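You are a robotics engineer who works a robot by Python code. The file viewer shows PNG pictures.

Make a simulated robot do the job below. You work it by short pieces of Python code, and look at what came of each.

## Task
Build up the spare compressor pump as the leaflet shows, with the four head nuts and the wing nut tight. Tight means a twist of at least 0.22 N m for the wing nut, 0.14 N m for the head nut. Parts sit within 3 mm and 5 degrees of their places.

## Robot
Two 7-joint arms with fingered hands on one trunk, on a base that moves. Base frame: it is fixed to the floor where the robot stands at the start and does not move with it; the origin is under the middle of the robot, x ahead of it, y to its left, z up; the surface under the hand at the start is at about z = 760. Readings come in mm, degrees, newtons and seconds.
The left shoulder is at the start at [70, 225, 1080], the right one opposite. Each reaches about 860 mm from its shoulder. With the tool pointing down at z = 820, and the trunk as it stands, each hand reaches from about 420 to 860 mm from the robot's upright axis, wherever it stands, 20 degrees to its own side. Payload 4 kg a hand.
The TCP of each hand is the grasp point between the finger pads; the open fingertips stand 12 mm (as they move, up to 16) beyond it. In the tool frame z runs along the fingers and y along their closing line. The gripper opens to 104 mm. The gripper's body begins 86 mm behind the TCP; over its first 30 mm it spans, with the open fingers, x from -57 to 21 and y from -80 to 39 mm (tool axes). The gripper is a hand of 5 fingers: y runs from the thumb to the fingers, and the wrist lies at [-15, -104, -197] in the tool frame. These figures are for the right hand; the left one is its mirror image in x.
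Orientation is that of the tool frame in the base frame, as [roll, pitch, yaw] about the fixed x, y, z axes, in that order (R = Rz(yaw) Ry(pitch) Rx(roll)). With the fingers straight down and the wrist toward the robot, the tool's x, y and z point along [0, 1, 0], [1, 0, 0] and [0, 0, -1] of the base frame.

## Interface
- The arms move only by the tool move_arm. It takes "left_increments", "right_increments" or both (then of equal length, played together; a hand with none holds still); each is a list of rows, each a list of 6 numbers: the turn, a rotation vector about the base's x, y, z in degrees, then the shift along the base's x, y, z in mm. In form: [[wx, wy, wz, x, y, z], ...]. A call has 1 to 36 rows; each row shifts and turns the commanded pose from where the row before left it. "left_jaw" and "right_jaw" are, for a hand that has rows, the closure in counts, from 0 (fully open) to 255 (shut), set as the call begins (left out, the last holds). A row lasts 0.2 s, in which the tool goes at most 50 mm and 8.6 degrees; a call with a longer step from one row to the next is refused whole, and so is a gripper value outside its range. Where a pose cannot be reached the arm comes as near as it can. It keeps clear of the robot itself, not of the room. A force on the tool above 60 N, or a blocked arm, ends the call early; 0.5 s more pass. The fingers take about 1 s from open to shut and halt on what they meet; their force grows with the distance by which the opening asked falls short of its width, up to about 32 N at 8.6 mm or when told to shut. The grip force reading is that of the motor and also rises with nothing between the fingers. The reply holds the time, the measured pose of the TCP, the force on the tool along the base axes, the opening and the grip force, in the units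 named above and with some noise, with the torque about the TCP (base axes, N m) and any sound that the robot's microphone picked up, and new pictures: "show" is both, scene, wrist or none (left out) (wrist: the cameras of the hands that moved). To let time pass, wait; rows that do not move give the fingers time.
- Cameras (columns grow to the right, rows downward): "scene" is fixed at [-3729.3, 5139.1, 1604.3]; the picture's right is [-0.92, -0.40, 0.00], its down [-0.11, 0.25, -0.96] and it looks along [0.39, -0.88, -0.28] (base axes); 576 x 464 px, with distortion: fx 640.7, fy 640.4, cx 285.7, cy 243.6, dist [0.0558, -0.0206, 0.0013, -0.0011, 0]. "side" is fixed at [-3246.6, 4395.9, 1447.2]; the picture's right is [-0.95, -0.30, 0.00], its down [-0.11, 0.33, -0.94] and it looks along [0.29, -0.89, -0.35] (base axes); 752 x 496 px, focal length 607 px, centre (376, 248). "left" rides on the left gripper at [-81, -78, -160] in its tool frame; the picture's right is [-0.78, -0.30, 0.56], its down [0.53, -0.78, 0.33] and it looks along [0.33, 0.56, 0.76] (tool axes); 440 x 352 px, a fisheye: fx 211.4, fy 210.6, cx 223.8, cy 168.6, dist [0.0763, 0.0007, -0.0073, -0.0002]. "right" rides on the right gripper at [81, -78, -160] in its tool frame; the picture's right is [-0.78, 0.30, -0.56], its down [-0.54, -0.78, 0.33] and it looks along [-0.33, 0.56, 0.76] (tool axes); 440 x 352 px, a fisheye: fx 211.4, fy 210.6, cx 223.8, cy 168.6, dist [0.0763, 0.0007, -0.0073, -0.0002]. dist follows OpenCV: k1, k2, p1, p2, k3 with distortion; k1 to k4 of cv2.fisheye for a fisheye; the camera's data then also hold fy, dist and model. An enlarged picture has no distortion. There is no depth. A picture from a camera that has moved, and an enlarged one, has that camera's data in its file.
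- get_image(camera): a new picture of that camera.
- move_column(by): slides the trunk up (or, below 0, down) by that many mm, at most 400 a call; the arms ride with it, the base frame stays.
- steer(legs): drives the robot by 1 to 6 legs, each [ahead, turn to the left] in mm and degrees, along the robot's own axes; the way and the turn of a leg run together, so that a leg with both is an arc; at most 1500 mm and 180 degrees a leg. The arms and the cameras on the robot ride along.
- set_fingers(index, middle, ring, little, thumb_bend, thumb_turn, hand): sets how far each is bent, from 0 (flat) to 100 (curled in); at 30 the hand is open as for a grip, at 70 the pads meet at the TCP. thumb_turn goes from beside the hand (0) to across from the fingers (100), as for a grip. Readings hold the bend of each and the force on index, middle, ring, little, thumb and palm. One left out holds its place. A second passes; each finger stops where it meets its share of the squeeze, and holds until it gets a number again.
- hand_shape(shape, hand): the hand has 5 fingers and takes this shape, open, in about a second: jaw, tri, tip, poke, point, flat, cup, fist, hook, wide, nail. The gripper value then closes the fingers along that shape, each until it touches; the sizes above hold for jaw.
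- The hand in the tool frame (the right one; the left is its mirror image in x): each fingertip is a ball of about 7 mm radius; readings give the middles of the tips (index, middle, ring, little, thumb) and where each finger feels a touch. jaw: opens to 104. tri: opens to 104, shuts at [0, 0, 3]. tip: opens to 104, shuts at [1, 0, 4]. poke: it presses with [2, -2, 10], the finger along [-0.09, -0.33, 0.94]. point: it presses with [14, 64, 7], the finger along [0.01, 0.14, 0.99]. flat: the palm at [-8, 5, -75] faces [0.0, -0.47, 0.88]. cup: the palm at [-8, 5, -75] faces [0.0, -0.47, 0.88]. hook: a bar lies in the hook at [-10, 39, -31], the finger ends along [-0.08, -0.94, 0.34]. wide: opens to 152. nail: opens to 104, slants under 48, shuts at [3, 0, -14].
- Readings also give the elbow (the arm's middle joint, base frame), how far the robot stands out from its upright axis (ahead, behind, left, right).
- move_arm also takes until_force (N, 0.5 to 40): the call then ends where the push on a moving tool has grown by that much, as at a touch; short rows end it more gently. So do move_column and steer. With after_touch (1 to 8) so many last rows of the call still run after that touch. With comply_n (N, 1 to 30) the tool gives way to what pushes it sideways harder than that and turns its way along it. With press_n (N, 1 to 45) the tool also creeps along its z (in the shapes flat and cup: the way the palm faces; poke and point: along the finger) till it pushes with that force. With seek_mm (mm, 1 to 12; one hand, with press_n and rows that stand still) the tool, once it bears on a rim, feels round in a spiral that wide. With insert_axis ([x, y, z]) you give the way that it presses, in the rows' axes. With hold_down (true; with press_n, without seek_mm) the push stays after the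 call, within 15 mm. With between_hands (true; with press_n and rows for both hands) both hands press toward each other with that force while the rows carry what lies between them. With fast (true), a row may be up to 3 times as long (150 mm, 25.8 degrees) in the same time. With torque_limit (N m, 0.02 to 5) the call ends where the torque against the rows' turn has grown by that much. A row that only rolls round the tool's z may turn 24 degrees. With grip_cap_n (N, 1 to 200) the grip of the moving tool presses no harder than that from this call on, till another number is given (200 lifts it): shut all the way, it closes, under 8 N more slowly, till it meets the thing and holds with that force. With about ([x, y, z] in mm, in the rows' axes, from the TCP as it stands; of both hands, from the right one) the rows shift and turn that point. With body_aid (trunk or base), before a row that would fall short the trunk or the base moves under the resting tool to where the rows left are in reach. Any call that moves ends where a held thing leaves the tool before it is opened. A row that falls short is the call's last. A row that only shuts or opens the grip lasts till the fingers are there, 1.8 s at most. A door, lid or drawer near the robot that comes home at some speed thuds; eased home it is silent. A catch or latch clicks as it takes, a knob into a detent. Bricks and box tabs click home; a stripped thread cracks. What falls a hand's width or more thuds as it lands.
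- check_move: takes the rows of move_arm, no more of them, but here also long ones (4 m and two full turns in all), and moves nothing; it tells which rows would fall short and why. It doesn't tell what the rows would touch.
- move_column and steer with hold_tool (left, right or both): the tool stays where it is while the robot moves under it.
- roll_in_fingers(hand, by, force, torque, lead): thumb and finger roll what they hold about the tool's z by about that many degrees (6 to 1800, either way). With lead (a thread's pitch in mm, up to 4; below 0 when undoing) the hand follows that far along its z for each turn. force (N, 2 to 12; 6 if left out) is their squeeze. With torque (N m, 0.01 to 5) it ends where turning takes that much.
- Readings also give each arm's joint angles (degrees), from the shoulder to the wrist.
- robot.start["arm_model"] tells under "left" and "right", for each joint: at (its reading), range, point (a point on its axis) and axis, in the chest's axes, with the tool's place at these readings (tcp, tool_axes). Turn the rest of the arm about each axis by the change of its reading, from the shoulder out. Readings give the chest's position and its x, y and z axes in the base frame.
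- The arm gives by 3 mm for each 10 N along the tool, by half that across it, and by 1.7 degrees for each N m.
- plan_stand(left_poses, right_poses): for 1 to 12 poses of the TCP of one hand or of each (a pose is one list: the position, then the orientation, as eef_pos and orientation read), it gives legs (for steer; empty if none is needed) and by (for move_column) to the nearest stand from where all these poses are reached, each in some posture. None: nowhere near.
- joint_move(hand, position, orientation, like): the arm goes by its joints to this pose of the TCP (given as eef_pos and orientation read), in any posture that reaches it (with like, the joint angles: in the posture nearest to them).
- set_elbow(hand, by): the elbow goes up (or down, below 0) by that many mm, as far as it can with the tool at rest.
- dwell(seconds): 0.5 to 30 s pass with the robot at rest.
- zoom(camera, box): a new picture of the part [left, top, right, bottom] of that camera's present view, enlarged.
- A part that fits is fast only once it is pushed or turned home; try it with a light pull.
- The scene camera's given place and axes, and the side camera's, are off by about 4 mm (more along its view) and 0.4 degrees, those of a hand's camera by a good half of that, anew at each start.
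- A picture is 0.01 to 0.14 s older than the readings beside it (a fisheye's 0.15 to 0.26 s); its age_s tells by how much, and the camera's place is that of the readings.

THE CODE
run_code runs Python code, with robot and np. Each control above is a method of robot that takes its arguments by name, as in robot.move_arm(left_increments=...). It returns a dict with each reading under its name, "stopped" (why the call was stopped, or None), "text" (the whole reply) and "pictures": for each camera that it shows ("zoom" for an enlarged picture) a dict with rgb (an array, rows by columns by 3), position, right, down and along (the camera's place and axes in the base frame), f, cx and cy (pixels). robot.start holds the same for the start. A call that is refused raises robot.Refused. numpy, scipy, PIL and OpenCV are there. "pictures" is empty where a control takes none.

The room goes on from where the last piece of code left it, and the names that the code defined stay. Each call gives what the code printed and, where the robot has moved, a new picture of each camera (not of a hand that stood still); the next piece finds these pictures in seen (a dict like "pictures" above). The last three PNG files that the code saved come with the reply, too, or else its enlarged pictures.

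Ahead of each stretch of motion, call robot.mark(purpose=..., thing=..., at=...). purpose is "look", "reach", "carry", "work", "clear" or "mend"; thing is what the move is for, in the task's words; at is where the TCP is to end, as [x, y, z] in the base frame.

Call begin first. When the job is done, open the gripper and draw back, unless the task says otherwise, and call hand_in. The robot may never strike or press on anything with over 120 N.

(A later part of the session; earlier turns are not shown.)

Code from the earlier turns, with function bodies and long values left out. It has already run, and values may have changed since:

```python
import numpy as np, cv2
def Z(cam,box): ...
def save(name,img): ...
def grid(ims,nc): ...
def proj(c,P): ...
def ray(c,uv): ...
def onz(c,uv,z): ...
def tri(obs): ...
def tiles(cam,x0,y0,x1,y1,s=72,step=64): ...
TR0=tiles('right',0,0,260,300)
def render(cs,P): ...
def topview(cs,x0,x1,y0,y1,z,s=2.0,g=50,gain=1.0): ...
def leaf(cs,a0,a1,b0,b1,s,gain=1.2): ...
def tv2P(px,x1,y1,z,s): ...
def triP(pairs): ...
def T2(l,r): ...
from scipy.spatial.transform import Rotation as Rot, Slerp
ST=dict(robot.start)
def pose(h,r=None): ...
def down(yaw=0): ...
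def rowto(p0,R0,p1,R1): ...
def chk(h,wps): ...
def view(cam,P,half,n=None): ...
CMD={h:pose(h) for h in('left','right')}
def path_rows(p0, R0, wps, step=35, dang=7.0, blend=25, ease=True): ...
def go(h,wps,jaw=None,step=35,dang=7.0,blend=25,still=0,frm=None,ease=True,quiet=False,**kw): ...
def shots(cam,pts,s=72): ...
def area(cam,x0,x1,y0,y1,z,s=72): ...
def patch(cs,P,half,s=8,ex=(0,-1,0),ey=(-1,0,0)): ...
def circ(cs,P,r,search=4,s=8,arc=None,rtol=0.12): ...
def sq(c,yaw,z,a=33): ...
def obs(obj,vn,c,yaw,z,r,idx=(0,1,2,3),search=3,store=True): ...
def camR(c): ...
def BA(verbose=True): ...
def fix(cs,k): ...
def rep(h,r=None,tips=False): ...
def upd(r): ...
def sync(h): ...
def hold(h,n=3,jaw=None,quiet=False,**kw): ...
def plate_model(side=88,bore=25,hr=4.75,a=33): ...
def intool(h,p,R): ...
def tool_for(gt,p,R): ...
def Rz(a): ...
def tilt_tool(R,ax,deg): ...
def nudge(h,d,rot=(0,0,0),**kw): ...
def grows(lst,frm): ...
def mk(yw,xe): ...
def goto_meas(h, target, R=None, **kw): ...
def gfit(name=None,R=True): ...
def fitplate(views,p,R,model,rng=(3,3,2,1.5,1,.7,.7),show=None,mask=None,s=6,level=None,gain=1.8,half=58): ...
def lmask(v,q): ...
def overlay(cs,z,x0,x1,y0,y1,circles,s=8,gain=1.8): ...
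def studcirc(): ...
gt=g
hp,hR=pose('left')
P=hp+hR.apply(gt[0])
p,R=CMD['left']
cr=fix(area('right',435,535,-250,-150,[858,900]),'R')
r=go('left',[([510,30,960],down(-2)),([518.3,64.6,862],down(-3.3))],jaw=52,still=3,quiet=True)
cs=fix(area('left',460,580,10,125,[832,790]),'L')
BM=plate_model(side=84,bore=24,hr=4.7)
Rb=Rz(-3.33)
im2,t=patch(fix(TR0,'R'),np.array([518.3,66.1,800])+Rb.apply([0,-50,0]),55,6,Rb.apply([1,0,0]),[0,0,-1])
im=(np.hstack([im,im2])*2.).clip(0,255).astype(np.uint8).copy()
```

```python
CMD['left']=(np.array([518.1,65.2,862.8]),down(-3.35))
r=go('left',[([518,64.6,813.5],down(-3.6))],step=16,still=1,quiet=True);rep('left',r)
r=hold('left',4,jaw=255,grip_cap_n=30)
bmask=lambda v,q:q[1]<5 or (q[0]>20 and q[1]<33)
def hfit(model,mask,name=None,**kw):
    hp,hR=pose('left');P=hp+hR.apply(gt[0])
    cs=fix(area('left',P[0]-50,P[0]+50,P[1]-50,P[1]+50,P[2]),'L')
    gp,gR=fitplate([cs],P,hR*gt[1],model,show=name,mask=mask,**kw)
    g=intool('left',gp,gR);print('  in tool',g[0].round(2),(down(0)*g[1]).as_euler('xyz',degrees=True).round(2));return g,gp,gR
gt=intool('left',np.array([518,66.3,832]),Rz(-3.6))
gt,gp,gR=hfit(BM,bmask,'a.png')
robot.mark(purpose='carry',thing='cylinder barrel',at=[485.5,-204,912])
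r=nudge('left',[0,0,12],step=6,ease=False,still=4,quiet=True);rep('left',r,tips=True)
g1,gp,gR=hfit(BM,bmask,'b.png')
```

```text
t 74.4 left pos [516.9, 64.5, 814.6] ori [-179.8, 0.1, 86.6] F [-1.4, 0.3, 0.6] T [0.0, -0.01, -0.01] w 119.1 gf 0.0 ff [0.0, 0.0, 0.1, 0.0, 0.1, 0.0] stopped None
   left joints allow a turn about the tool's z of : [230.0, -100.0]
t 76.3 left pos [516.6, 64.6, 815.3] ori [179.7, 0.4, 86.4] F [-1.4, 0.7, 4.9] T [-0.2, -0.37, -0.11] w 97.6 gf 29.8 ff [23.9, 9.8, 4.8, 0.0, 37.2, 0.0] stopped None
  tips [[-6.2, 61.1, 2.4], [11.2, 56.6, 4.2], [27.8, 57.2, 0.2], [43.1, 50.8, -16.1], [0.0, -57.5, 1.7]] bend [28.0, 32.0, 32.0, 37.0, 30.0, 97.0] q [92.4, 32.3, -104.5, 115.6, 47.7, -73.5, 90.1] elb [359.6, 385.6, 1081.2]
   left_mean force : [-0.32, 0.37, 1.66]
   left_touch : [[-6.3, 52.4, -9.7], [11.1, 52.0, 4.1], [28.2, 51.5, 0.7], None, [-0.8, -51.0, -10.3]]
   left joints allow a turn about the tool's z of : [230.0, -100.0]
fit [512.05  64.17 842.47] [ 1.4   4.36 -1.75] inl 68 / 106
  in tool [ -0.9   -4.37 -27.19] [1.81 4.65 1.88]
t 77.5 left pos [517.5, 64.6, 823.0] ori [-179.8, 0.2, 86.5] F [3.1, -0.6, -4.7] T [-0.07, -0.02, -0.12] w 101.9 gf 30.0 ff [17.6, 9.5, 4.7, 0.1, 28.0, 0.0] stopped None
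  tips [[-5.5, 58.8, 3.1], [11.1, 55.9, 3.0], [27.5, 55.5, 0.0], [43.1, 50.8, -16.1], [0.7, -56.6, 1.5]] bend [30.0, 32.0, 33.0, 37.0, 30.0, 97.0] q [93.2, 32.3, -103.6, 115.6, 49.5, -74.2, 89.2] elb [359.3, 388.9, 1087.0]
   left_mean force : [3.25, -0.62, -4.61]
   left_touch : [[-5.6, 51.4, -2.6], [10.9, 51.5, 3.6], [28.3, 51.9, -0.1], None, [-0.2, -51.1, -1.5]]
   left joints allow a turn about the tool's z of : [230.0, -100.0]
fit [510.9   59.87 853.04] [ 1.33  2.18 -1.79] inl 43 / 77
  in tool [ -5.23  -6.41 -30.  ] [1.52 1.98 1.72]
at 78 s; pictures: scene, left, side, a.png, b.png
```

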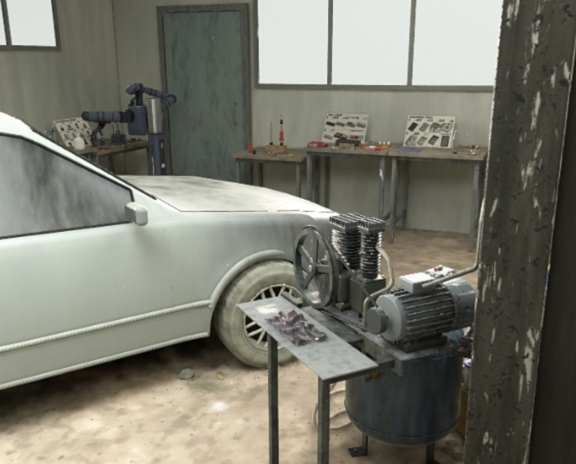

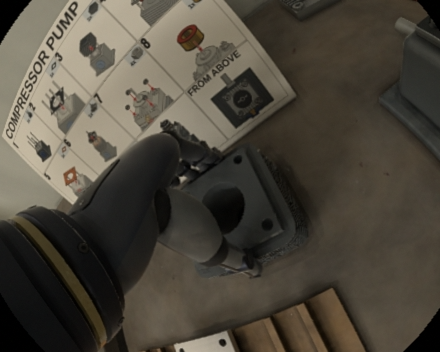

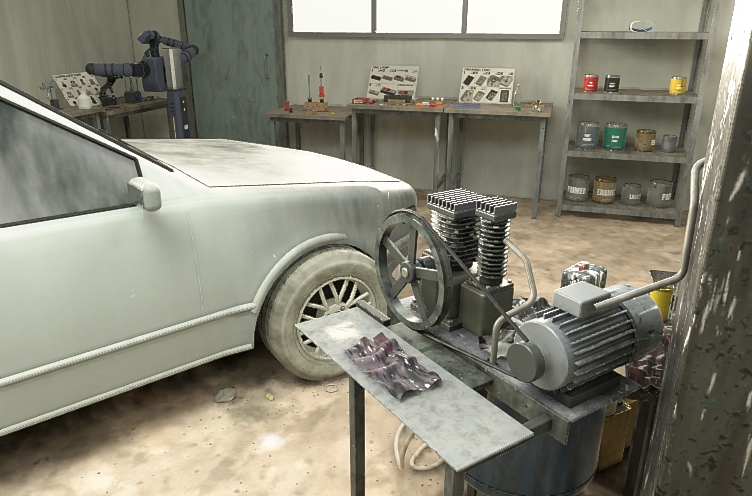

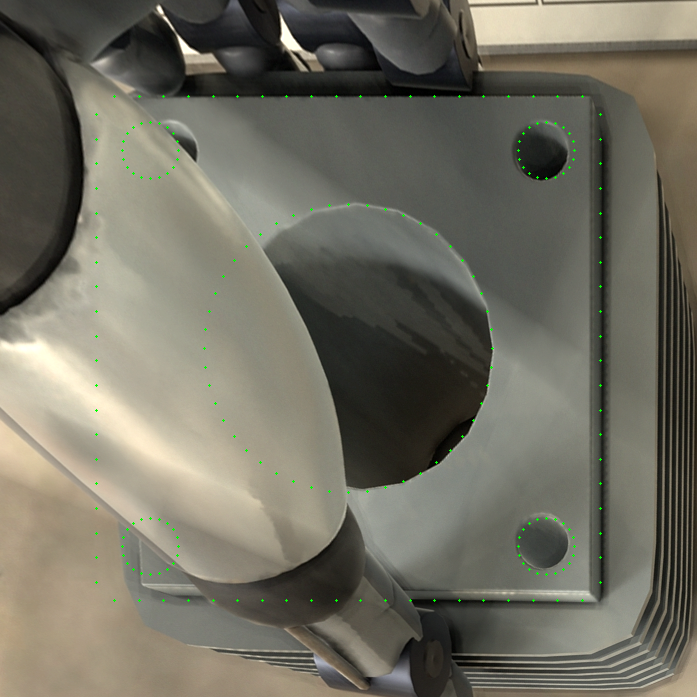

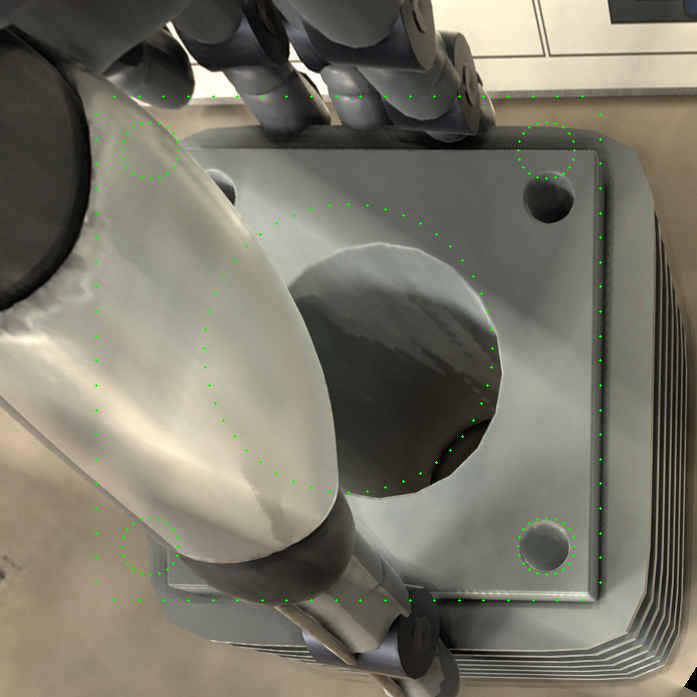

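```python
cs=fix(area('left',460,575,10,120,[832]),'L');cr=fix(area('right',460,575,10,120,[832,780]),'R')
circles=[(P,4.7,(0,255,0)) for P in sq((518,66.3),-3.6,832)]+[((518,66.3,832),24,(0,255,0))]
save('a.png',grid([overlay(cs,832,450,590,-5,135,circles,s=5),overlay(cr,832,450,590,-5,135,circles,s=5)],2))
save('c.png',Z('side',[90,80,130,110])['rgb'])
```

```text
at 78 s; pictures: a.png, c.png
```

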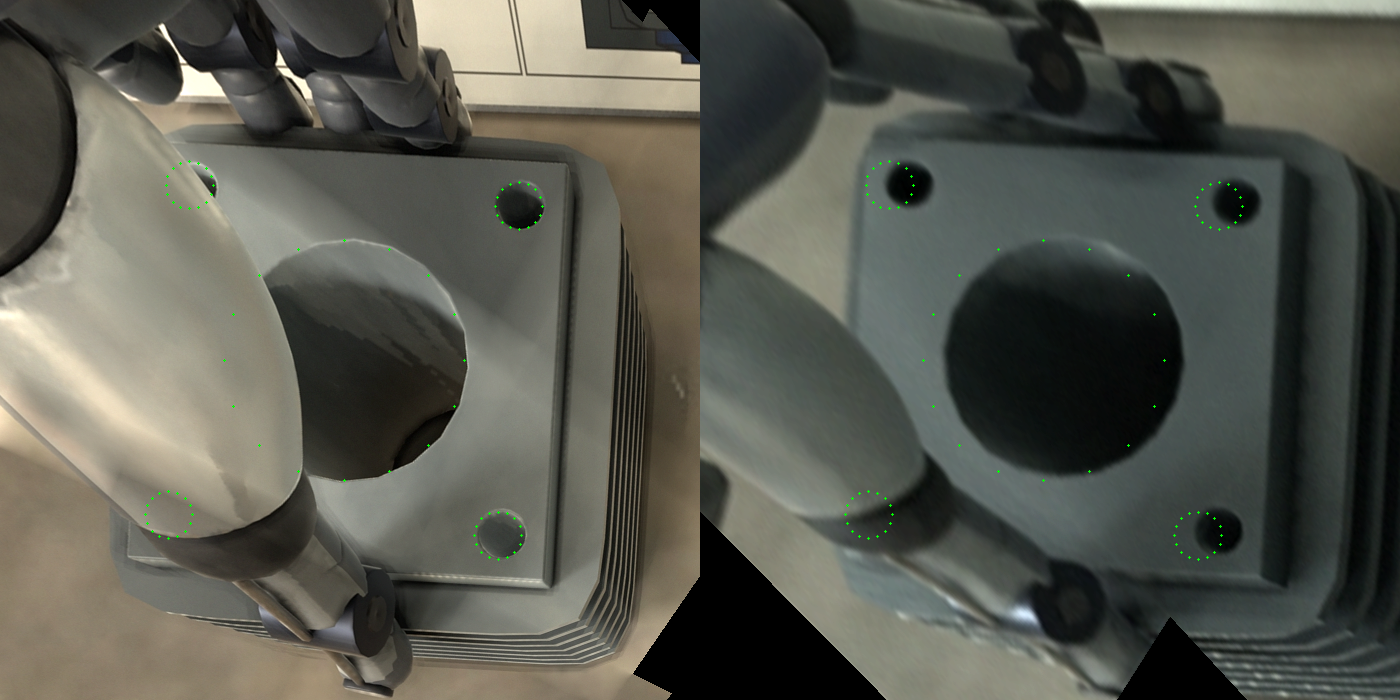

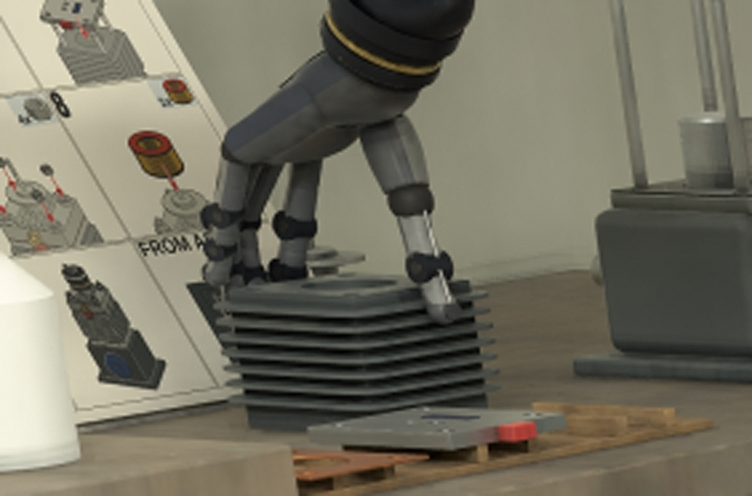

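```python
print(cr[0]['position'],fix(TR0,'R')[0]['position'],cr[0]['along'],fix(TR0,'R')[0]['along'],ST['robot x, y, heading'],ST['chest position'],ST['chest axes'],ST['right_eef_pos'],ST['right_orientation'])
r=nudge('left',[-1,0,7],step=3.5,ease=False,still=4,quiet=True);rep('left',r,tips=True)
cs=fix(area('left',460,575,10,120,[832]),'L')
save('a.png',overlay(cs,832,450,590,-5,135,circles,s=5))
save('c.png',Z('side',[90,80,130,110])['rgb'])
```

```text
[ 335.23224189 -318.39970915 1253.14014438] [ 333.2312749  -315.10209368 1254.13909692] [ 0.55370875 -0.33666177 -0.76159228] [ 0.55300505 -0.33665628 -0.76219417] [0.7, -0.1, 0.0] [2.7, 0.9, 1075.2] [[1.0, 0.0, -0.0011], [0.0, 1.0, 0.0001], [0.0011, -0.0001, 1.0]] [412.1, -395.4, 1092.5] [-179.9, -0.1, 89.9]
t 79.0 left pos [517.2, 64.0, 836.7] ori [179.7, 0.1, 86.5] F [0.4, -0.1, 3.1] T [-0.05, -0.1, -0.1] w 93.9 gf 30.1 ff [17.3, 7.6, 1.3, 0.1, 26.6, 0.1] stopped None
  tips [[-6.0, 48.4, 6.2], [10.9, 51.0, 4.3], [27.6, 47.5, 1.1], [41.8, 48.1, -15.0], [1.7, -45.8, 4.7]] bend [36.0, 36.0, 39.0, 39.0, 34.0, 99.0] q [94.3, 32.5, -102.7, 116.3, 50.5, -75.1, 88.9] elb [358.7, 384.0, 1094.6]
   left_mean force : [1.14, 0.04, 4.13]
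   left_touch : [[-5.6, 42.2, 5.4], [13.5, 52.2, 12.6], [26.7, 42.7, 4.3], None, [0.8, -42.2, 4.9]]
   left joints allow a turn about the tool's z of : [230.0, -100.0]
at 79 s; pictures: scene, left, side, a.png, c.png
```

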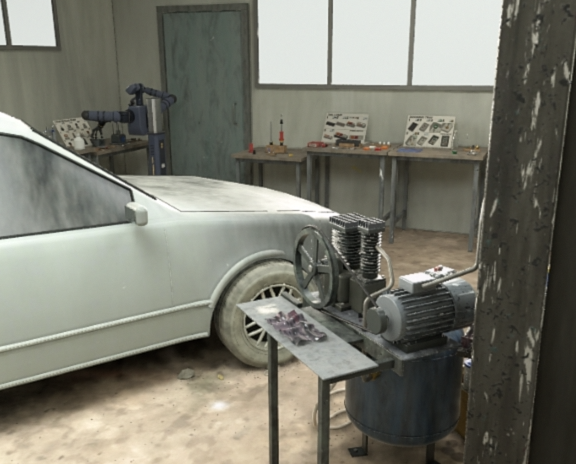

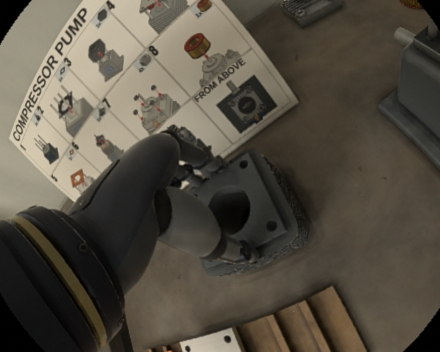

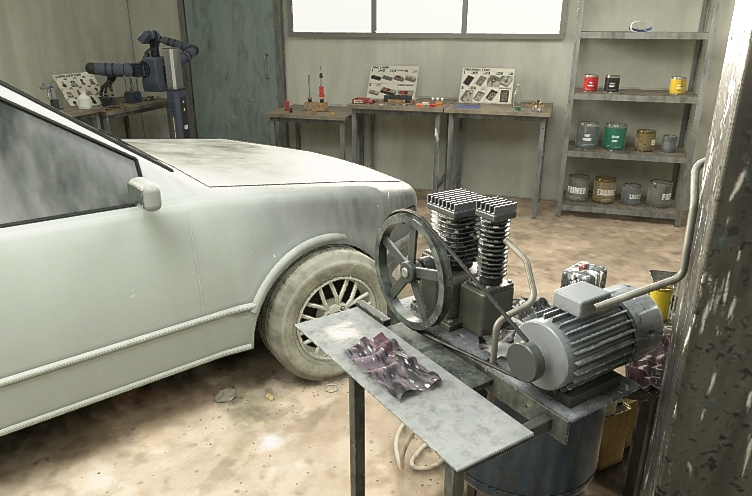

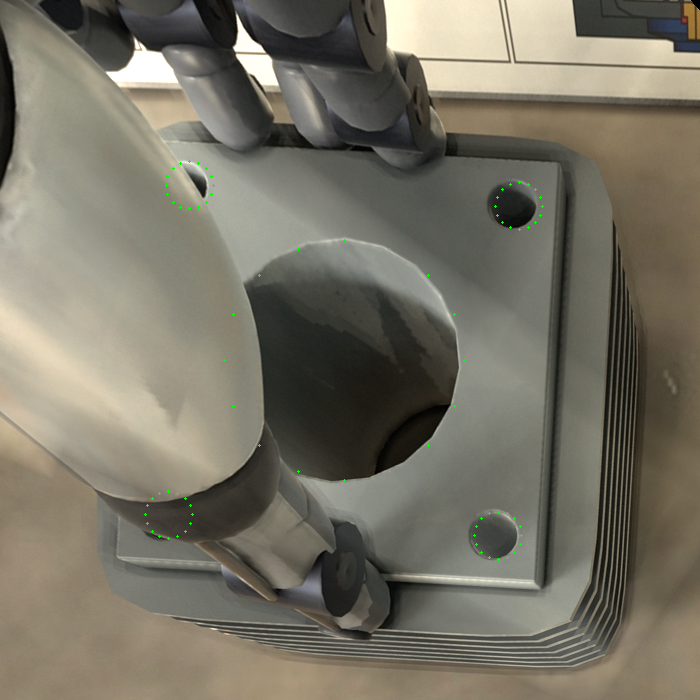

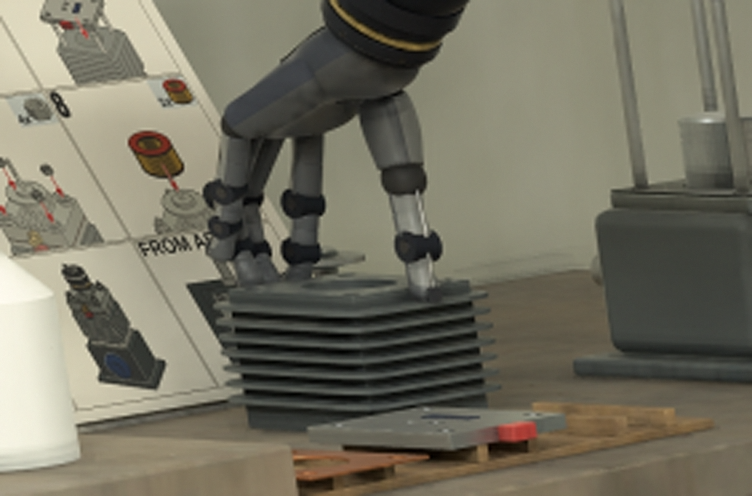

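```python
robot.mark(purpose='mend',thing='cylinder barrel, deeper grip',at=[518,65,802])
r=hold('left',1,jaw=52,quiet=True);rep('left',r)
sync('left')
r=go('left',[([517.8,65.3,802],down(-3.6))],step=12,still=2,quiet=True);rep('left',r)
r=hold('left',5,jaw=255,grip_cap_n=200)
robot.mark(purpose='carry',thing='cylinder barrel',at=[485.5,-204,912])
for i in range(4):
    r=nudge('left',[0,0,2.5],still=2,quiet=True)
    print(r['left_eef_pos'],r['left_mean force'],r['left_torque'],r['left_grip_force'],r['left_finger forces'],r.get('left_touch'),r['stopped'])
cs=fix(area('left',460,575,10,120,[832]),'L')
save('a.png',overlay(cs,832,450,590,-5,135,circles,s=5))
save('c.png',Z('side',[90,80,130,110])['rgb'])
```

```text
t 80.5 left pos [516.0, 64.8, 833.2] ori [-179.9, 0.0, 86.7] F [2.1, 0.5, 0.3] T [0.0, -0.03, 0.03] w 122.4 gf 0.1 ff [0.0, 0.1, 0.1, 0.0, 0.0, 0.0] stopped None
   left_mean force : [0.6, -0.07, 2.02]
   left joints allow a turn about the tool's z of : [230.0, -100.0]
t 82.1 left pos [518.4, 64.0, 802.0] ori [-179.7, 0.1, 86.2] F [0.3, -0.3, -1.0] T [0.0, -0.02, 0.0] w 121.1 gf 0.1 ff [0.0, 0.1, 0.0, 0.0, 0.0, 0.1] stopped None
   left_mean force : [-0.14, -0.34, -0.02]
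   left joints allow a turn about the tool's z of : [230.0, -100.0]
t 83.8 left pos [519.8, 64.4, 804.7] ori [-179.9, 0.1, 85.7] F [1.3, 0.8, 3.9] T [0.02, -0.02, -0.2] w 108.6 gf 6.5 ff [4.5, 2.0, 1.4, 4.3, 11.9, 0.0] stopped None
  tips [[-6.9, 61.7, 0.3], [11.1, 56.2, 3.2], [27.2, 54.7, -0.7], [42.5, 56.9, -18.2], [-1.3, -62.2, 0.0]] bend [29.0, 33.0, 33.0, 31.0, 38.0, 97.0] q [90.5, 32.1, -104.5, 114.5, 46.3, -72.8, 88.9] elb [358.4, 383.5, 1073.0]
   left_mean force : [1.75, 0.55, 2.18]
   left_touch : [[-6.7, 50.1, -22.2], [10.7, 49.8, 4.1], [27.1, 50.5, 0.2], [42.7, 49.1, -22.6], [-1.0, -53.3, -22.4]]
   left joints allow a turn about the tool's z of : [230.0, -100.0]
[518.4, 64.5, 804.9] [0.45, -0.01, 1.64] [0.03, -0.05, -0.31] 14.7 [10.0, 5.5, 2.5, 5.1, 24.1, 0.0] [[-6.9, 50.9, -20.7], [10.8, 50.3, 4.2], [27.0, 51.8, 1.2], [42.4, 49.3, -21.4], [-2.3, -52.2, -20.8]] None
[516.9, 64.9, 805.2] [-2.42, 1.49, -1.61] [-0.01, -0.28, -0.25] 23.1 [19.0, 8.9, 4.5, 7.3, 43.4, 0.0] [[-6.9, 53.4, -19.8], [11.7, 51.9, 3.7], [27.2, 53.2, 1.2], [43.1, 51.0, -19.3], [-3.5, -49.1, -19.9]] None
[516.6, 64.1, 806.3] [-5.16, 0.14, -4.39] [0.02, -0.35, -0.02] 31.9 [23.0, 11.4, 5.6, 8.2, 52.8, 0.0] [[-7.1, 54.1, -18.5], [11.2, 53.3, 4.2], [28.2, 52.8, 1.0], [42.2, 51.9, -17.9], [-2.5, -49.9, -20.2]] None
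[519.0, 64.3, 812.1] [-3.28, -1.42, -2.97] [0.08, -0.49, 0.08] 32.5 [18.7, 10.8, 5.1, 5.1, 41.0, 0.1] [[-7.0, 51.1, -13.8], [9.2, 51.0, 4.0], [26.4, 50.6, 1.2], [42.1, 50.8, -14.0], [-0.1, -50.9, -15.5]] None
at 88 s; pictures: scene, left, side, a.png, c.png
```

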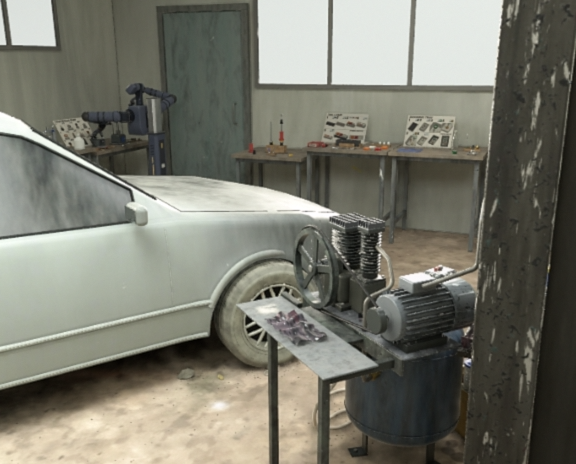

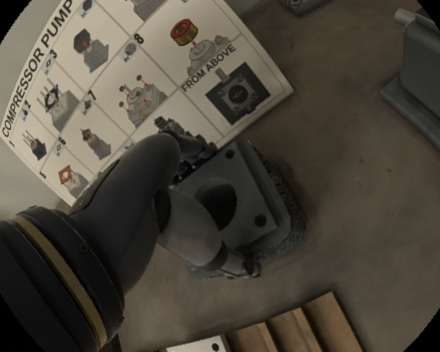

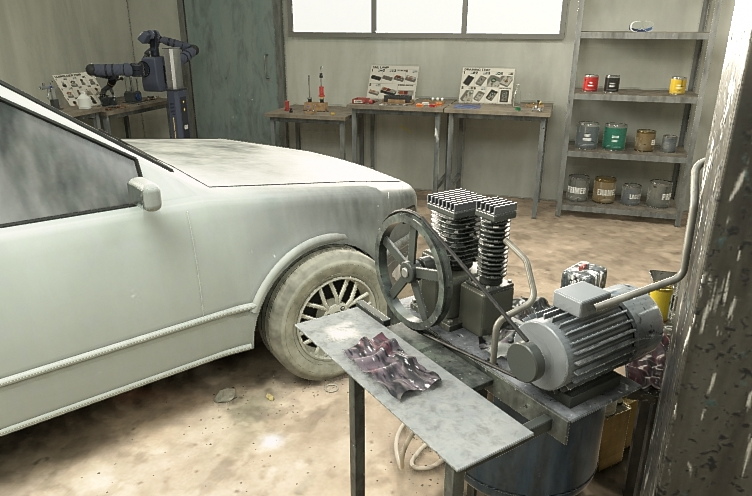

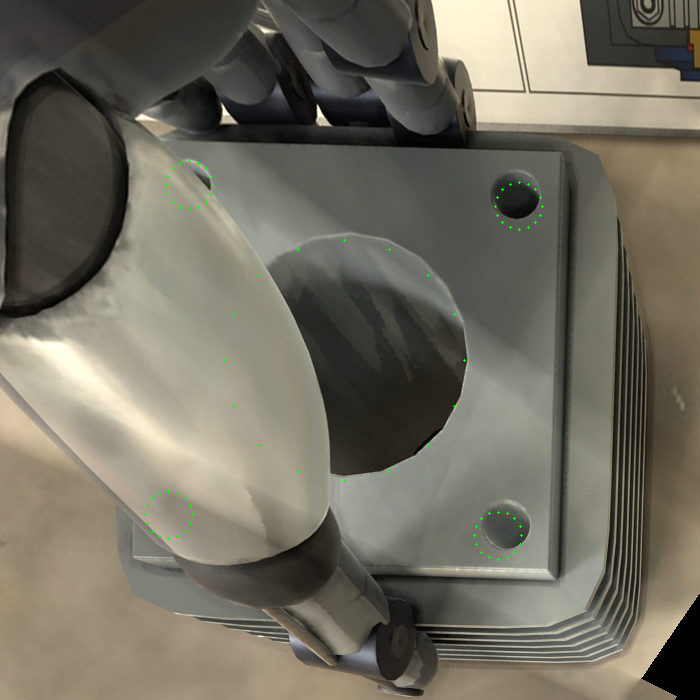

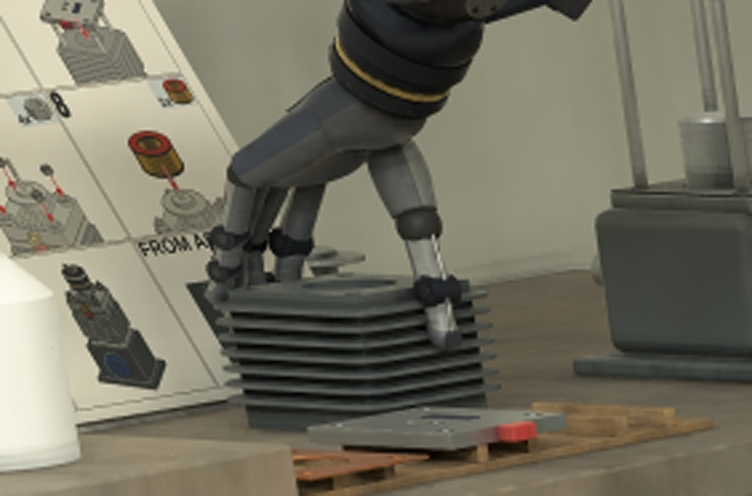

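```python
def Ry(a): return Rot.from_euler('y',a,degrees=True)
Rw=Rz(-3.6)*Ry(20)*down(0)
robot.mark(purpose='mend',thing='cylinder barrel, pinch on its wall',at=[557,62,812])
r=hold('left',1,jaw=52,quiet=True);rep('left',r)
sync('left');p,R=CMD['left']
wps=[(p+[0,0,38],R),([557,62,866],Rw)]
print(robot.check_move(left_increments=path_rows(p,R,wps+[([557,62,810],Rw),([557,62,900],Rw),([545,0,1040],Rw),([523,-203,1045],Ry(20)*down(0.5)),([523,-203,910],Ry(20)*down(0.5))],step=48,ease=False))['text'].split('\n')[0])
r=go('left',wps[:1],step=19,ease=False,quiet=True)
r=go('left',wps[1:],jaw=180,step=20,dang=6,still=3,quiet=True);rep('left',r,tips=True)
cs=fix(area('left',460,575,10,120,[832]),'L');cr=fix(area('right',460,600,10,120,[832,880]),'R')
gp,gR=fitplate([cs],[520,66.3,832],Rz(-3.6),BM,show='a.png',mask=lambda v,q:q[1]<0 or (q[0]<-20),level=(1,5))
im,t=patch(cr,[557,62,880],70,5,[1,0,0],[0,0,-1]);save('b.png',(im*2.).clip(0,255))
save('c.png',Z('side',[86,72,126,106])['rgb'])
```

```text
t 90.5 left pos [519.1, 64.2, 812.0] ori [179.1, -0.3, 86.4] F [0.4, -0.8, 0.3] T [0.01, 0.01, -0.02] w 121.0 gf 0.2 ff [0.0, 0.0, 0.0, 0.1, 0.0, 0.0] stopped None
   left_mean force : [-1.05, 0.18, 1.02]
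   left joints allow a turn about the tool's z of : [230.0, -100.0]
left hand would fall short: row 15 (row 15: the arm would meet the robot's body; short by 12.0 mm and 0.0 degrees; another posture of the arm reaches the last pose; with body_aid the robot looks for a place from which the rows are in reach)
t 93.4 left pos [556.2, 61.1, 866.4] ori [-159.2, 0.4, 86.6] F [0.2, -1.0, -0.2] T [-0.04, 0.0, -0.01] w 41.8 gf 0.1 ff [0.0, 0.0, 0.0, 0.1, 0.0, 0.0] stopped None
  tips [[-5.5, 29.2, 4.3], [10.7, 28.7, 4.6], [27.5, 29.8, 0.5], [41.9, 32.5, -12.0], [0.6, -28.8, 2.6]] bend [53.0, 53.0, 53.0, 53.0, 54.0, 100.0] q [95.9, 25.4, -96.4, 89.6, 81.1, -77.9, 62.4] elb [375.4, 347.2, 1108.5]
   left_mean force : [0.22, -0.2, 0.02]
   left joints allow a turn about the tool's z of : [120.0, -100.0]
fit [517.89  66.84 831.68] [-0.01 -0.06 -1.89] inl 124 / 143
at 93 s; pictures: scene, left, side, a.png, b.png, c.png
```

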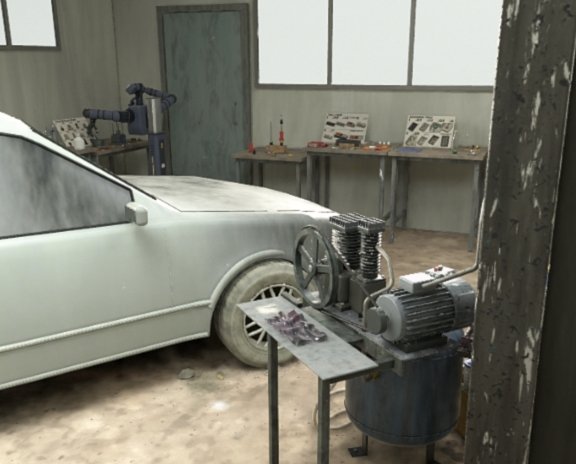

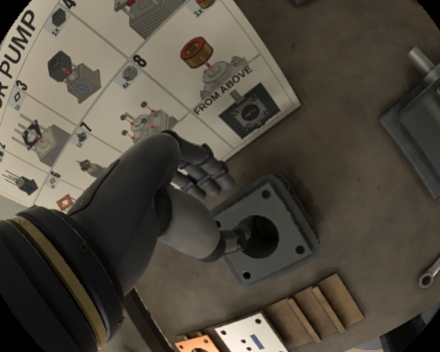

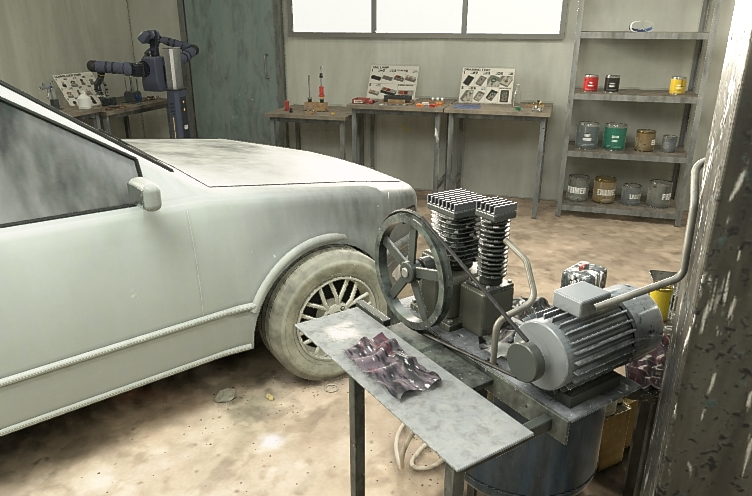

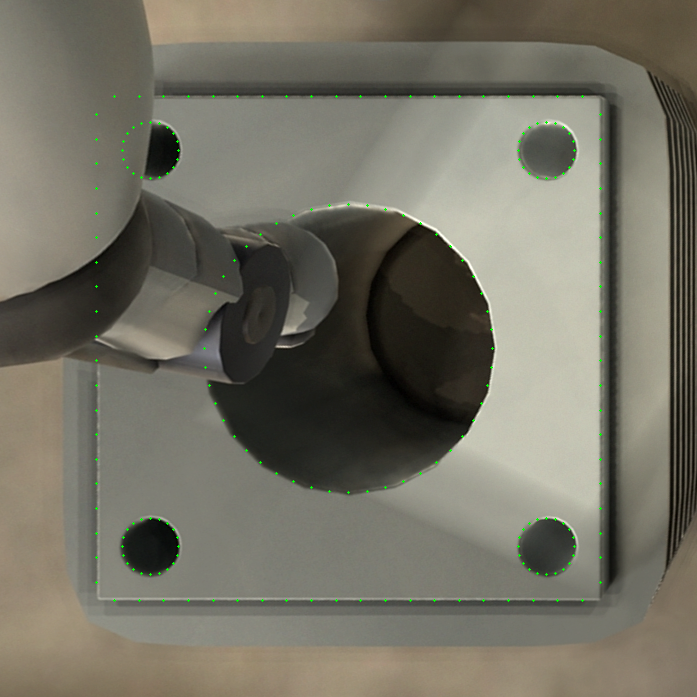

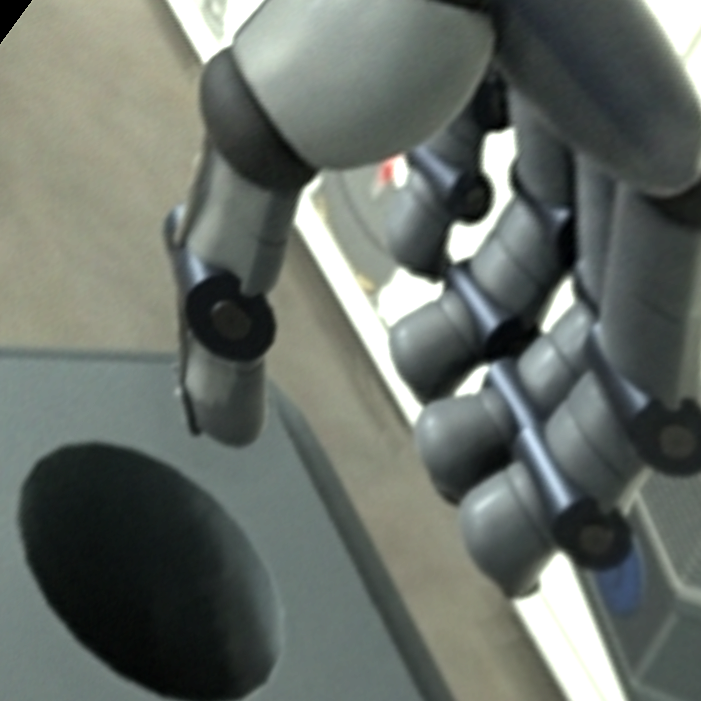

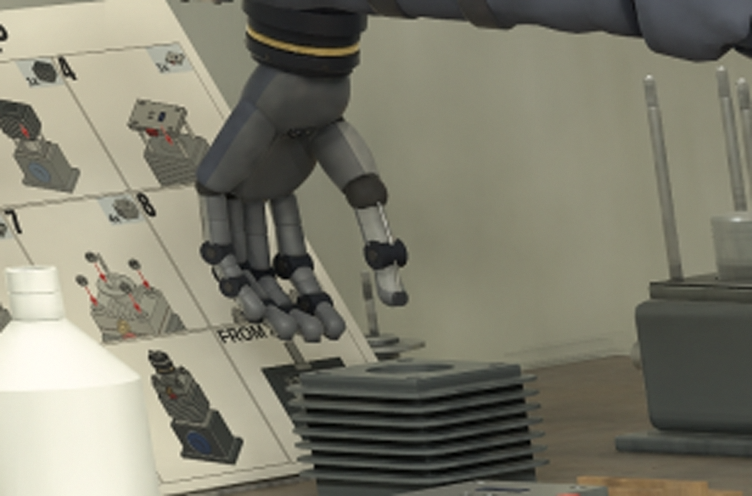

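```python
Rw=Rz(-1.9)*Ry(20)*down(0);Rw2=Rz(.5)*Ry(20)*down(0)
seqs={'barrel':[([557,65,812],Rw),([557,65,900],Rw),([545,0,1045],Rw),([524,-203,1045],Rw2),([524,-203,910],Rw2)],
'valve':[([480,-100,1000],down(0)),([374,186,860],down(0)),([374,186,776],down(0)),([374,186,850],down(0)),([430,-60,1005],down(0)),([487,-203,1005],down(0)),([487,-203,935],down(0))],
'orange':[([480,-100,1000],down(0)),([362,298,840],down(0)),([362,298,772],down(0)),([362,298,830],down(0)),([430,-60,1005],down(0)),([487,-203,1005],down(0)),([487,-203,940],down(0))]}
for dx,dz in[(0,0),(0,60),(0,120),(0,180),(0,240),(-70,0),(-70,80),(-120,0),(-120,60)]:
    for n,s in seqs.items():
        t=chk('left',[(np.array(p)-[dx,0,dz],R) for p,R in s])['text'].split('\n')[0]
        print(dx,dz,n,t[:130])
```

```text
0 0 barrel left hand would fall short: row 4, 5 (row 4: the arm would meet the robot's body; short by 18.0 mm and 0.0 degrees; another postur
0 0 valve left hand would fall short: row 2, 3, 4, 5 (row 2: joint 4 at its end (1 is at the shoulder); short by 70.0 mm and 0.0 degrees; an
0 0 orange left hand would fall short: row 2, 3, 4, 5 (row 2: joint 4 at its end (1 is at the shoulder); short by 160.0 mm and 0.0 degrees; a
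0 60 barrel left hand would fall short: row 4 (row 4: the arm would meet the robot's body; short by 4.0 mm and 0.0 degrees; another posture of
0 60 valve left hand would fall short: row 2, 3, 4, 5 (row 2: joint 4 at its end (1 is at the shoulder); short by 56.0 mm and 0.0 degrees; an
0 60 orange left hand would fall short: row 2, 3, 5, 6 (row 2: joint 4 at its end (1 is at the shoulder); short by 148.0 mm and 0.0 degrees; a
0 120 barrel every row is in reach
0 120 valve every row is in reach
0 120 orange every row is in reach
0 180 barrel every row is in reach
0 180 valve every row is in reach
0 180 orange every row is in reach
0 240 barrel left hand would fall short: row 5 (row 5: the arm would meet the robot's body; short by 47.0 mm and 0.0 degrees; the last pose is 
0 240 valve every row is in reach
0 240 orange every row is in reach
-70 0 barrel left hand would fall short: row 4, 5 (row 4: the arm would meet the robot's body; short by 74.0 mm and 0.0 degrees; no clear postu
-70 0 valve every row is in reach
-70 0 orange every row is in reach
-70 80 barrel left hand would fall short: row 4, 5 (row 4: the arm would meet the robot's body; short by 50.0 mm and 0.0 degrees; no clear postu
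-70 80 valve every row is in reach
-70 80 orange every row is in reach
-120 0 barrel left hand would fall short: row 4, 5 (row 4: the arm is stretched; short by 164.0 mm and 1.0 degrees; no clear posture reaches the
-120 0 valve left hand would fall short: row 6 (row 6: the arm would meet the robot's body; short by 6.0 mm and 0.0 degrees; another posture of
-120 0 orange left hand would fall short: row 6 (row 6: the arm would meet the robot's body; short by 4.0 mm and 0.0 degrees; another posture of
-120 60 barrel left hand would fall short: row 4, 5 (row 4: the arm is stretched; short by 123.0 mm and 1.0 degrees; no clear posture reaches the
-120 60 valve every row is in reach
-120 60 orange every row is in reach
at 93 s; pictures: scene, side
```

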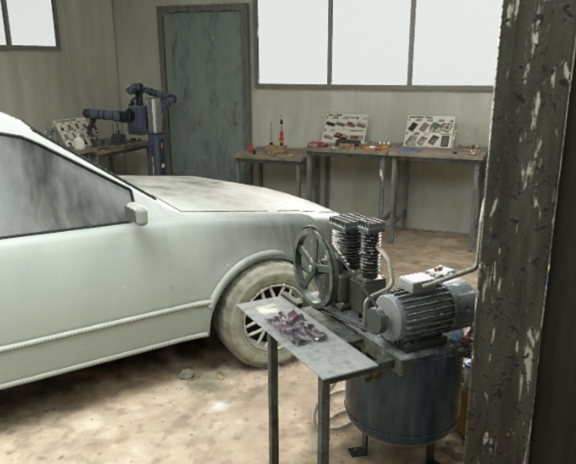

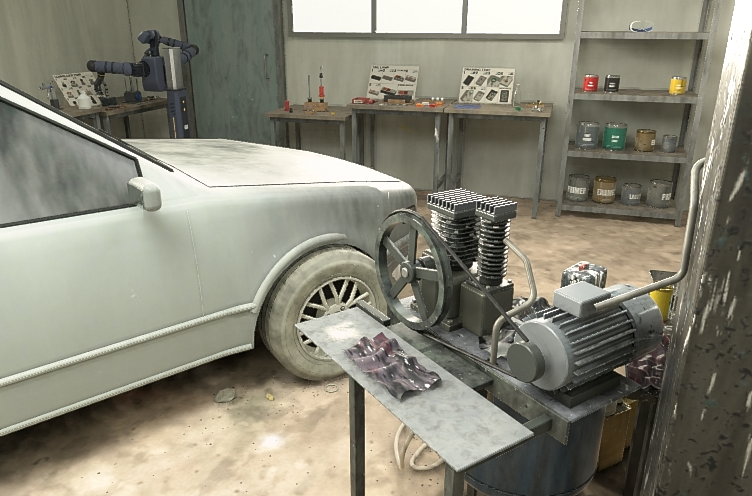

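```python
CMD['left']=(np.array([556.6,61.6,866.2]),Rz(-3.5)*Ry(20.5)*down(0))
r=go('left',[([556.9,65.3,845],Rw),([556.9,65.5,811],Rw)],step=14,blend=8,still=2,quiet=True);rep('left',r,tips=True)
r=hold('left',8,jaw=255,grip_cap_n=200)
if r['left_grip_force']<28: r=hold('left',6)
save('c.png',Z('side',[86,76,126,110])['rgb'])
```

```text
t 95.1 left pos [557.9, 65.3, 811.6] ori [-159.6, 0.3, 87.8] F [0.1, 0.0, 0.1] T [-0.03, 0.01, 0.02] w 42.0 gf 0.1 ff [0.1, 0.1, 0.1, 0.1, 0.0, 0.1] stopped None
  tips [[-5.5, 29.2, 4.3], [10.7, 28.7, 4.6], [27.5, 29.8, 0.5], [41.9, 32.5, -12.0], [-0.2, -30.3, 2.8]] bend [53.0, 53.0, 53.0, 53.0, 54.0, 100.0] q [91.9, 25.5, -100.1, 89.7, 76.6, -73.0, 65.3] elb [373.8, 348.7, 1081.4]
   left_mean force : [-0.29, 0.26, -0.13]
   left joints allow a turn about the tool's z of : [120.0, -100.0]
t 97.6 left pos [558.0, 65.6, 811.5] ori [-160.5, 0.2, 87.7] F [-2.7, 1.6, 0.1] T [0.03, -0.46, -0.12] w 20.8 gf 31.8 ff [17.5, 8.9, 5.4, 0.1, 33.7, 0.1] stopped None
  tips [[-7.0, 18.5, 4.4], [10.4, 20.0, 3.8], [28.1, 18.4, -0.2], [41.8, 14.9, -11.3], [-1.1, -20.5, 2.7]] bend [61.0, 60.0, 62.0, 66.0, 61.0, 100.0] q [92.0, 25.7, -100.2, 90.4, 75.7, -72.7, 65.9] elb [375.1, 352.6, 1081.0]
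   left_mean force : [-0.86, 0.44, 0.19]
   left_touch : [[-7.6, 14.6, 4.5], [9.9, 15.5, 5.4], [27.8, 14.4, 1.7], None, [-1.2, -16.9, -3.7]]
   left joints allow a turn about the tool's z of : [120.0, -100.0]
at 98 s; pictures: scene, left, side, c.png
```

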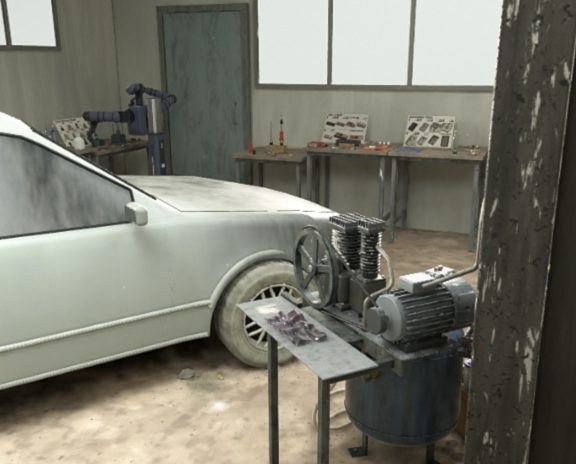

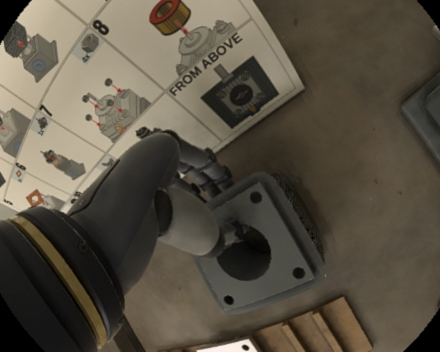

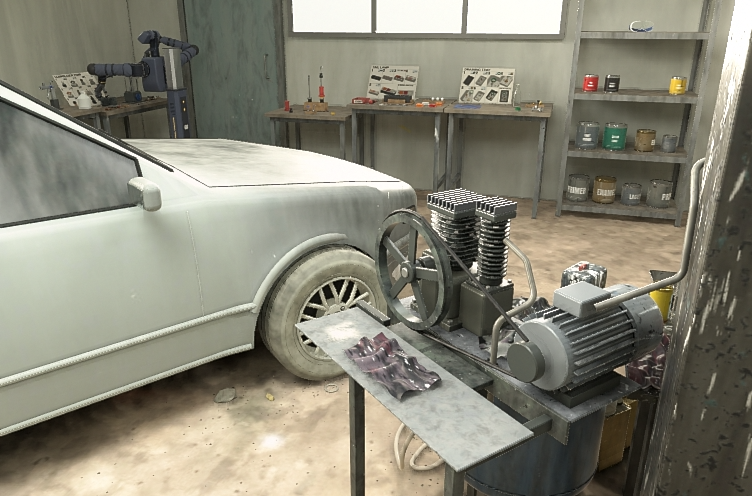

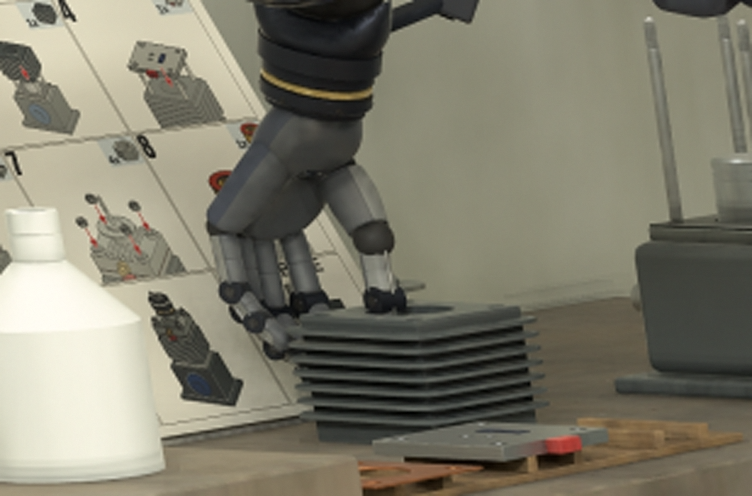

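```python
robot.mark(purpose='carry',thing='cylinder barrel',at=[524,-203,912])
r=nudge('left',[0,0,14],step=3.5,ease=False,still=4,quiet=True);rep('left',r,tips=True)
hp,hR=pose('left')
cs=fix(area('left',460,575,10,120,[832,845]),'L')
wmask=lambda v,q:q[1]<-12 or (q[0]<-10)
gp,gR=fitplate([cs],[518.5,66.8,831.7+hp[2]-811.5],Rz(-1.9),BM,show='a.png',mask=wmask,rng=(4,4,3,2,1.5,1,.7,.7))
save('c.png',Z('side',[86,76,126,110])['rgb'])
```

```text
t 99.3 left pos [558.3, 66.2, 815.9] ori [-160.8, 0.0, 87.9] F [-0.1, -0.3, -21.5] T [0.1, -0.79, 0.0] w 19.5 gf 31.5 ff [19.2, 10.1, 4.0, 0.0, 34.5, 0.0] stopped None
  tips [[-7.3, 20.8, 5.0], [10.2, 20.8, 5.5], [28.1, 17.9, 1.3], [41.8, 14.9, -11.3], [-2.3, -19.4, 2.3]] bend [59.0, 59.0, 62.0, 66.0, 61.0, 100.0] q [92.5, 26.1, -99.9, 91.4, 75.5, -73.3, 66.5] elb [375.2, 352.4, 1087.9]
   left_mean force : [-0.13, 0.11, -22.78]
   left_touch : [[-6.8, 17.3, 5.5], [8.3, 17.0, 8.6], [28.2, 13.2, 2.1], None, [-1.9, -17.4, -5.1]]
   left joints allow a turn about the tool's z of : [120.0, -100.0]
fit [519.29  60.78 836.72] [ 4.3  -5.33 -0.52] inl 77 / 120
at 99 s; pictures: scene, left, side, a.png, c.png
```

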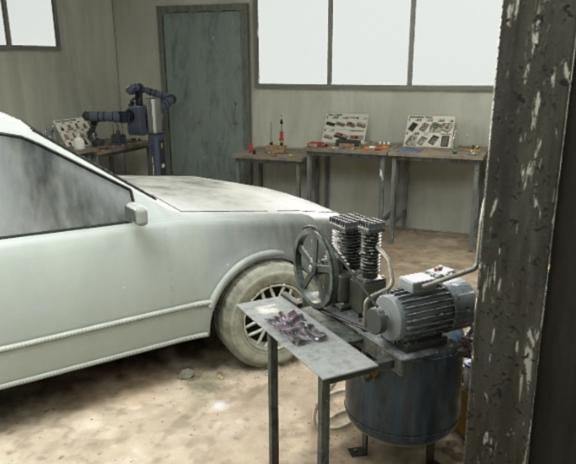

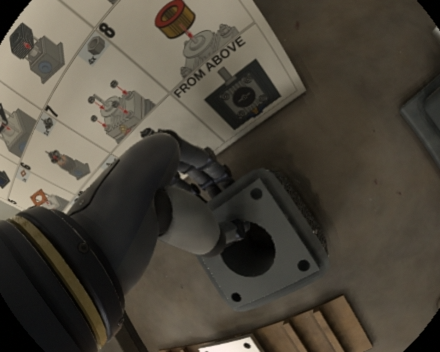

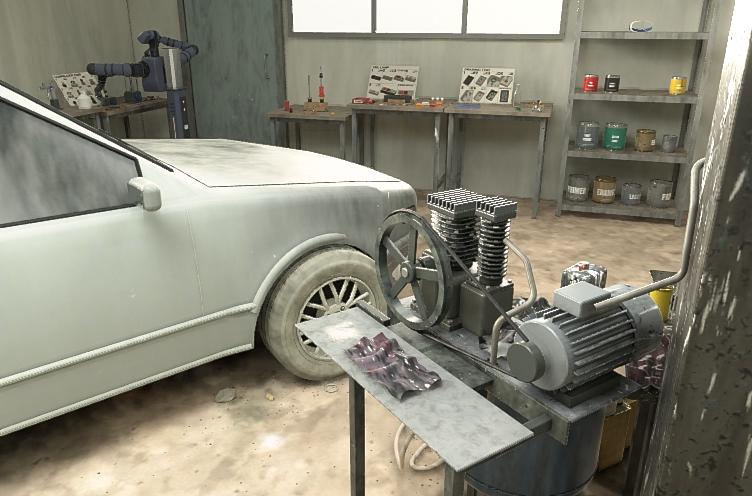

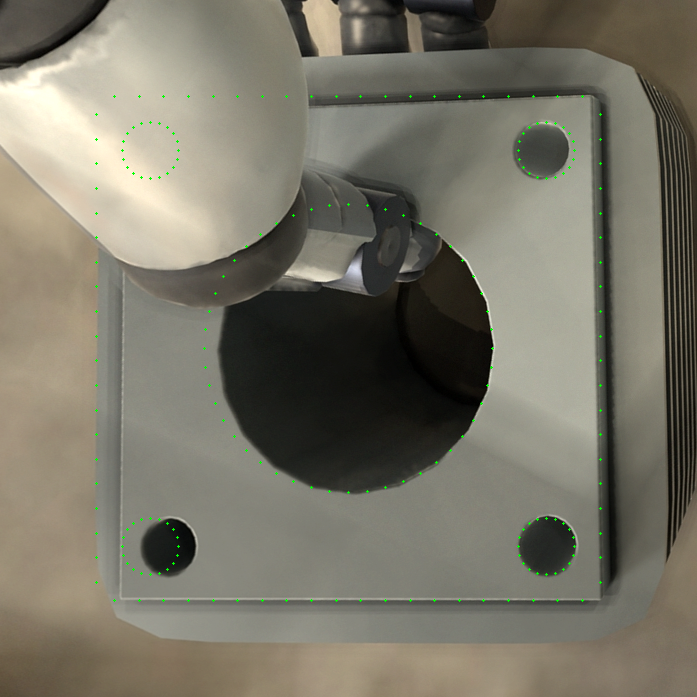

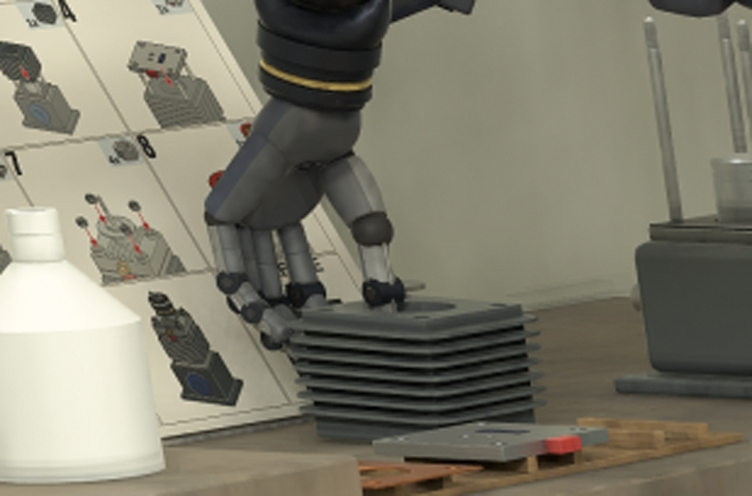

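```python
r=nudge('left',[0,0,12],rot=(0,5,0),step=3,dang=1.3,ease=False,still=5,quiet=True);rep('left',r,tips=True)
hp,hR=pose('left')
cs=fix(area('left',460,575,10,120,[832,855]),'L')
save('a.png',topview(cs,450,590,-5,135,846,s=6,g=20,gain=1.8))
save('c.png',Z('side',[86,76,126,110])['rgb'])
```

```text
t 102.0 left pos [557.8, 66.3, 837.7] ori [-154.6, 0.7, 88.1] F [0.5, 1.2, -21.8] T [0.11, -0.86, -0.02] w 19.6 gf 32.1 ff [19.6, 10.8, 4.6, 0.0, 33.7, 0.1] stopped None
  tips [[-6.6, 22.9, 4.9], [10.0, 22.1, 5.3], [27.8, 18.1, 0.1], [41.8, 14.9, -11.3], [-3.4, -17.5, 2.3]] bend [57.0, 58.0, 62.0, 66.0, 62.0, 100.0] q [92.2, 24.5, -96.7, 85.6, 82.5, -77.9, 60.5] elb [378.4, 345.6, 1091.9]
   left_mean force : [0.0, -0.11, -23.59]
   left_touch : [[-8.1, 19.2, 5.8], [8.0, 18.8, 9.1], [28.1, 13.1, 2.4], None, [-3.1, -16.7, -5.6]]
   left joints allow a turn about the tool's z of : [110.0, -90.0]
at 102 s; pictures: scene, left, side, a.png, c.png
```

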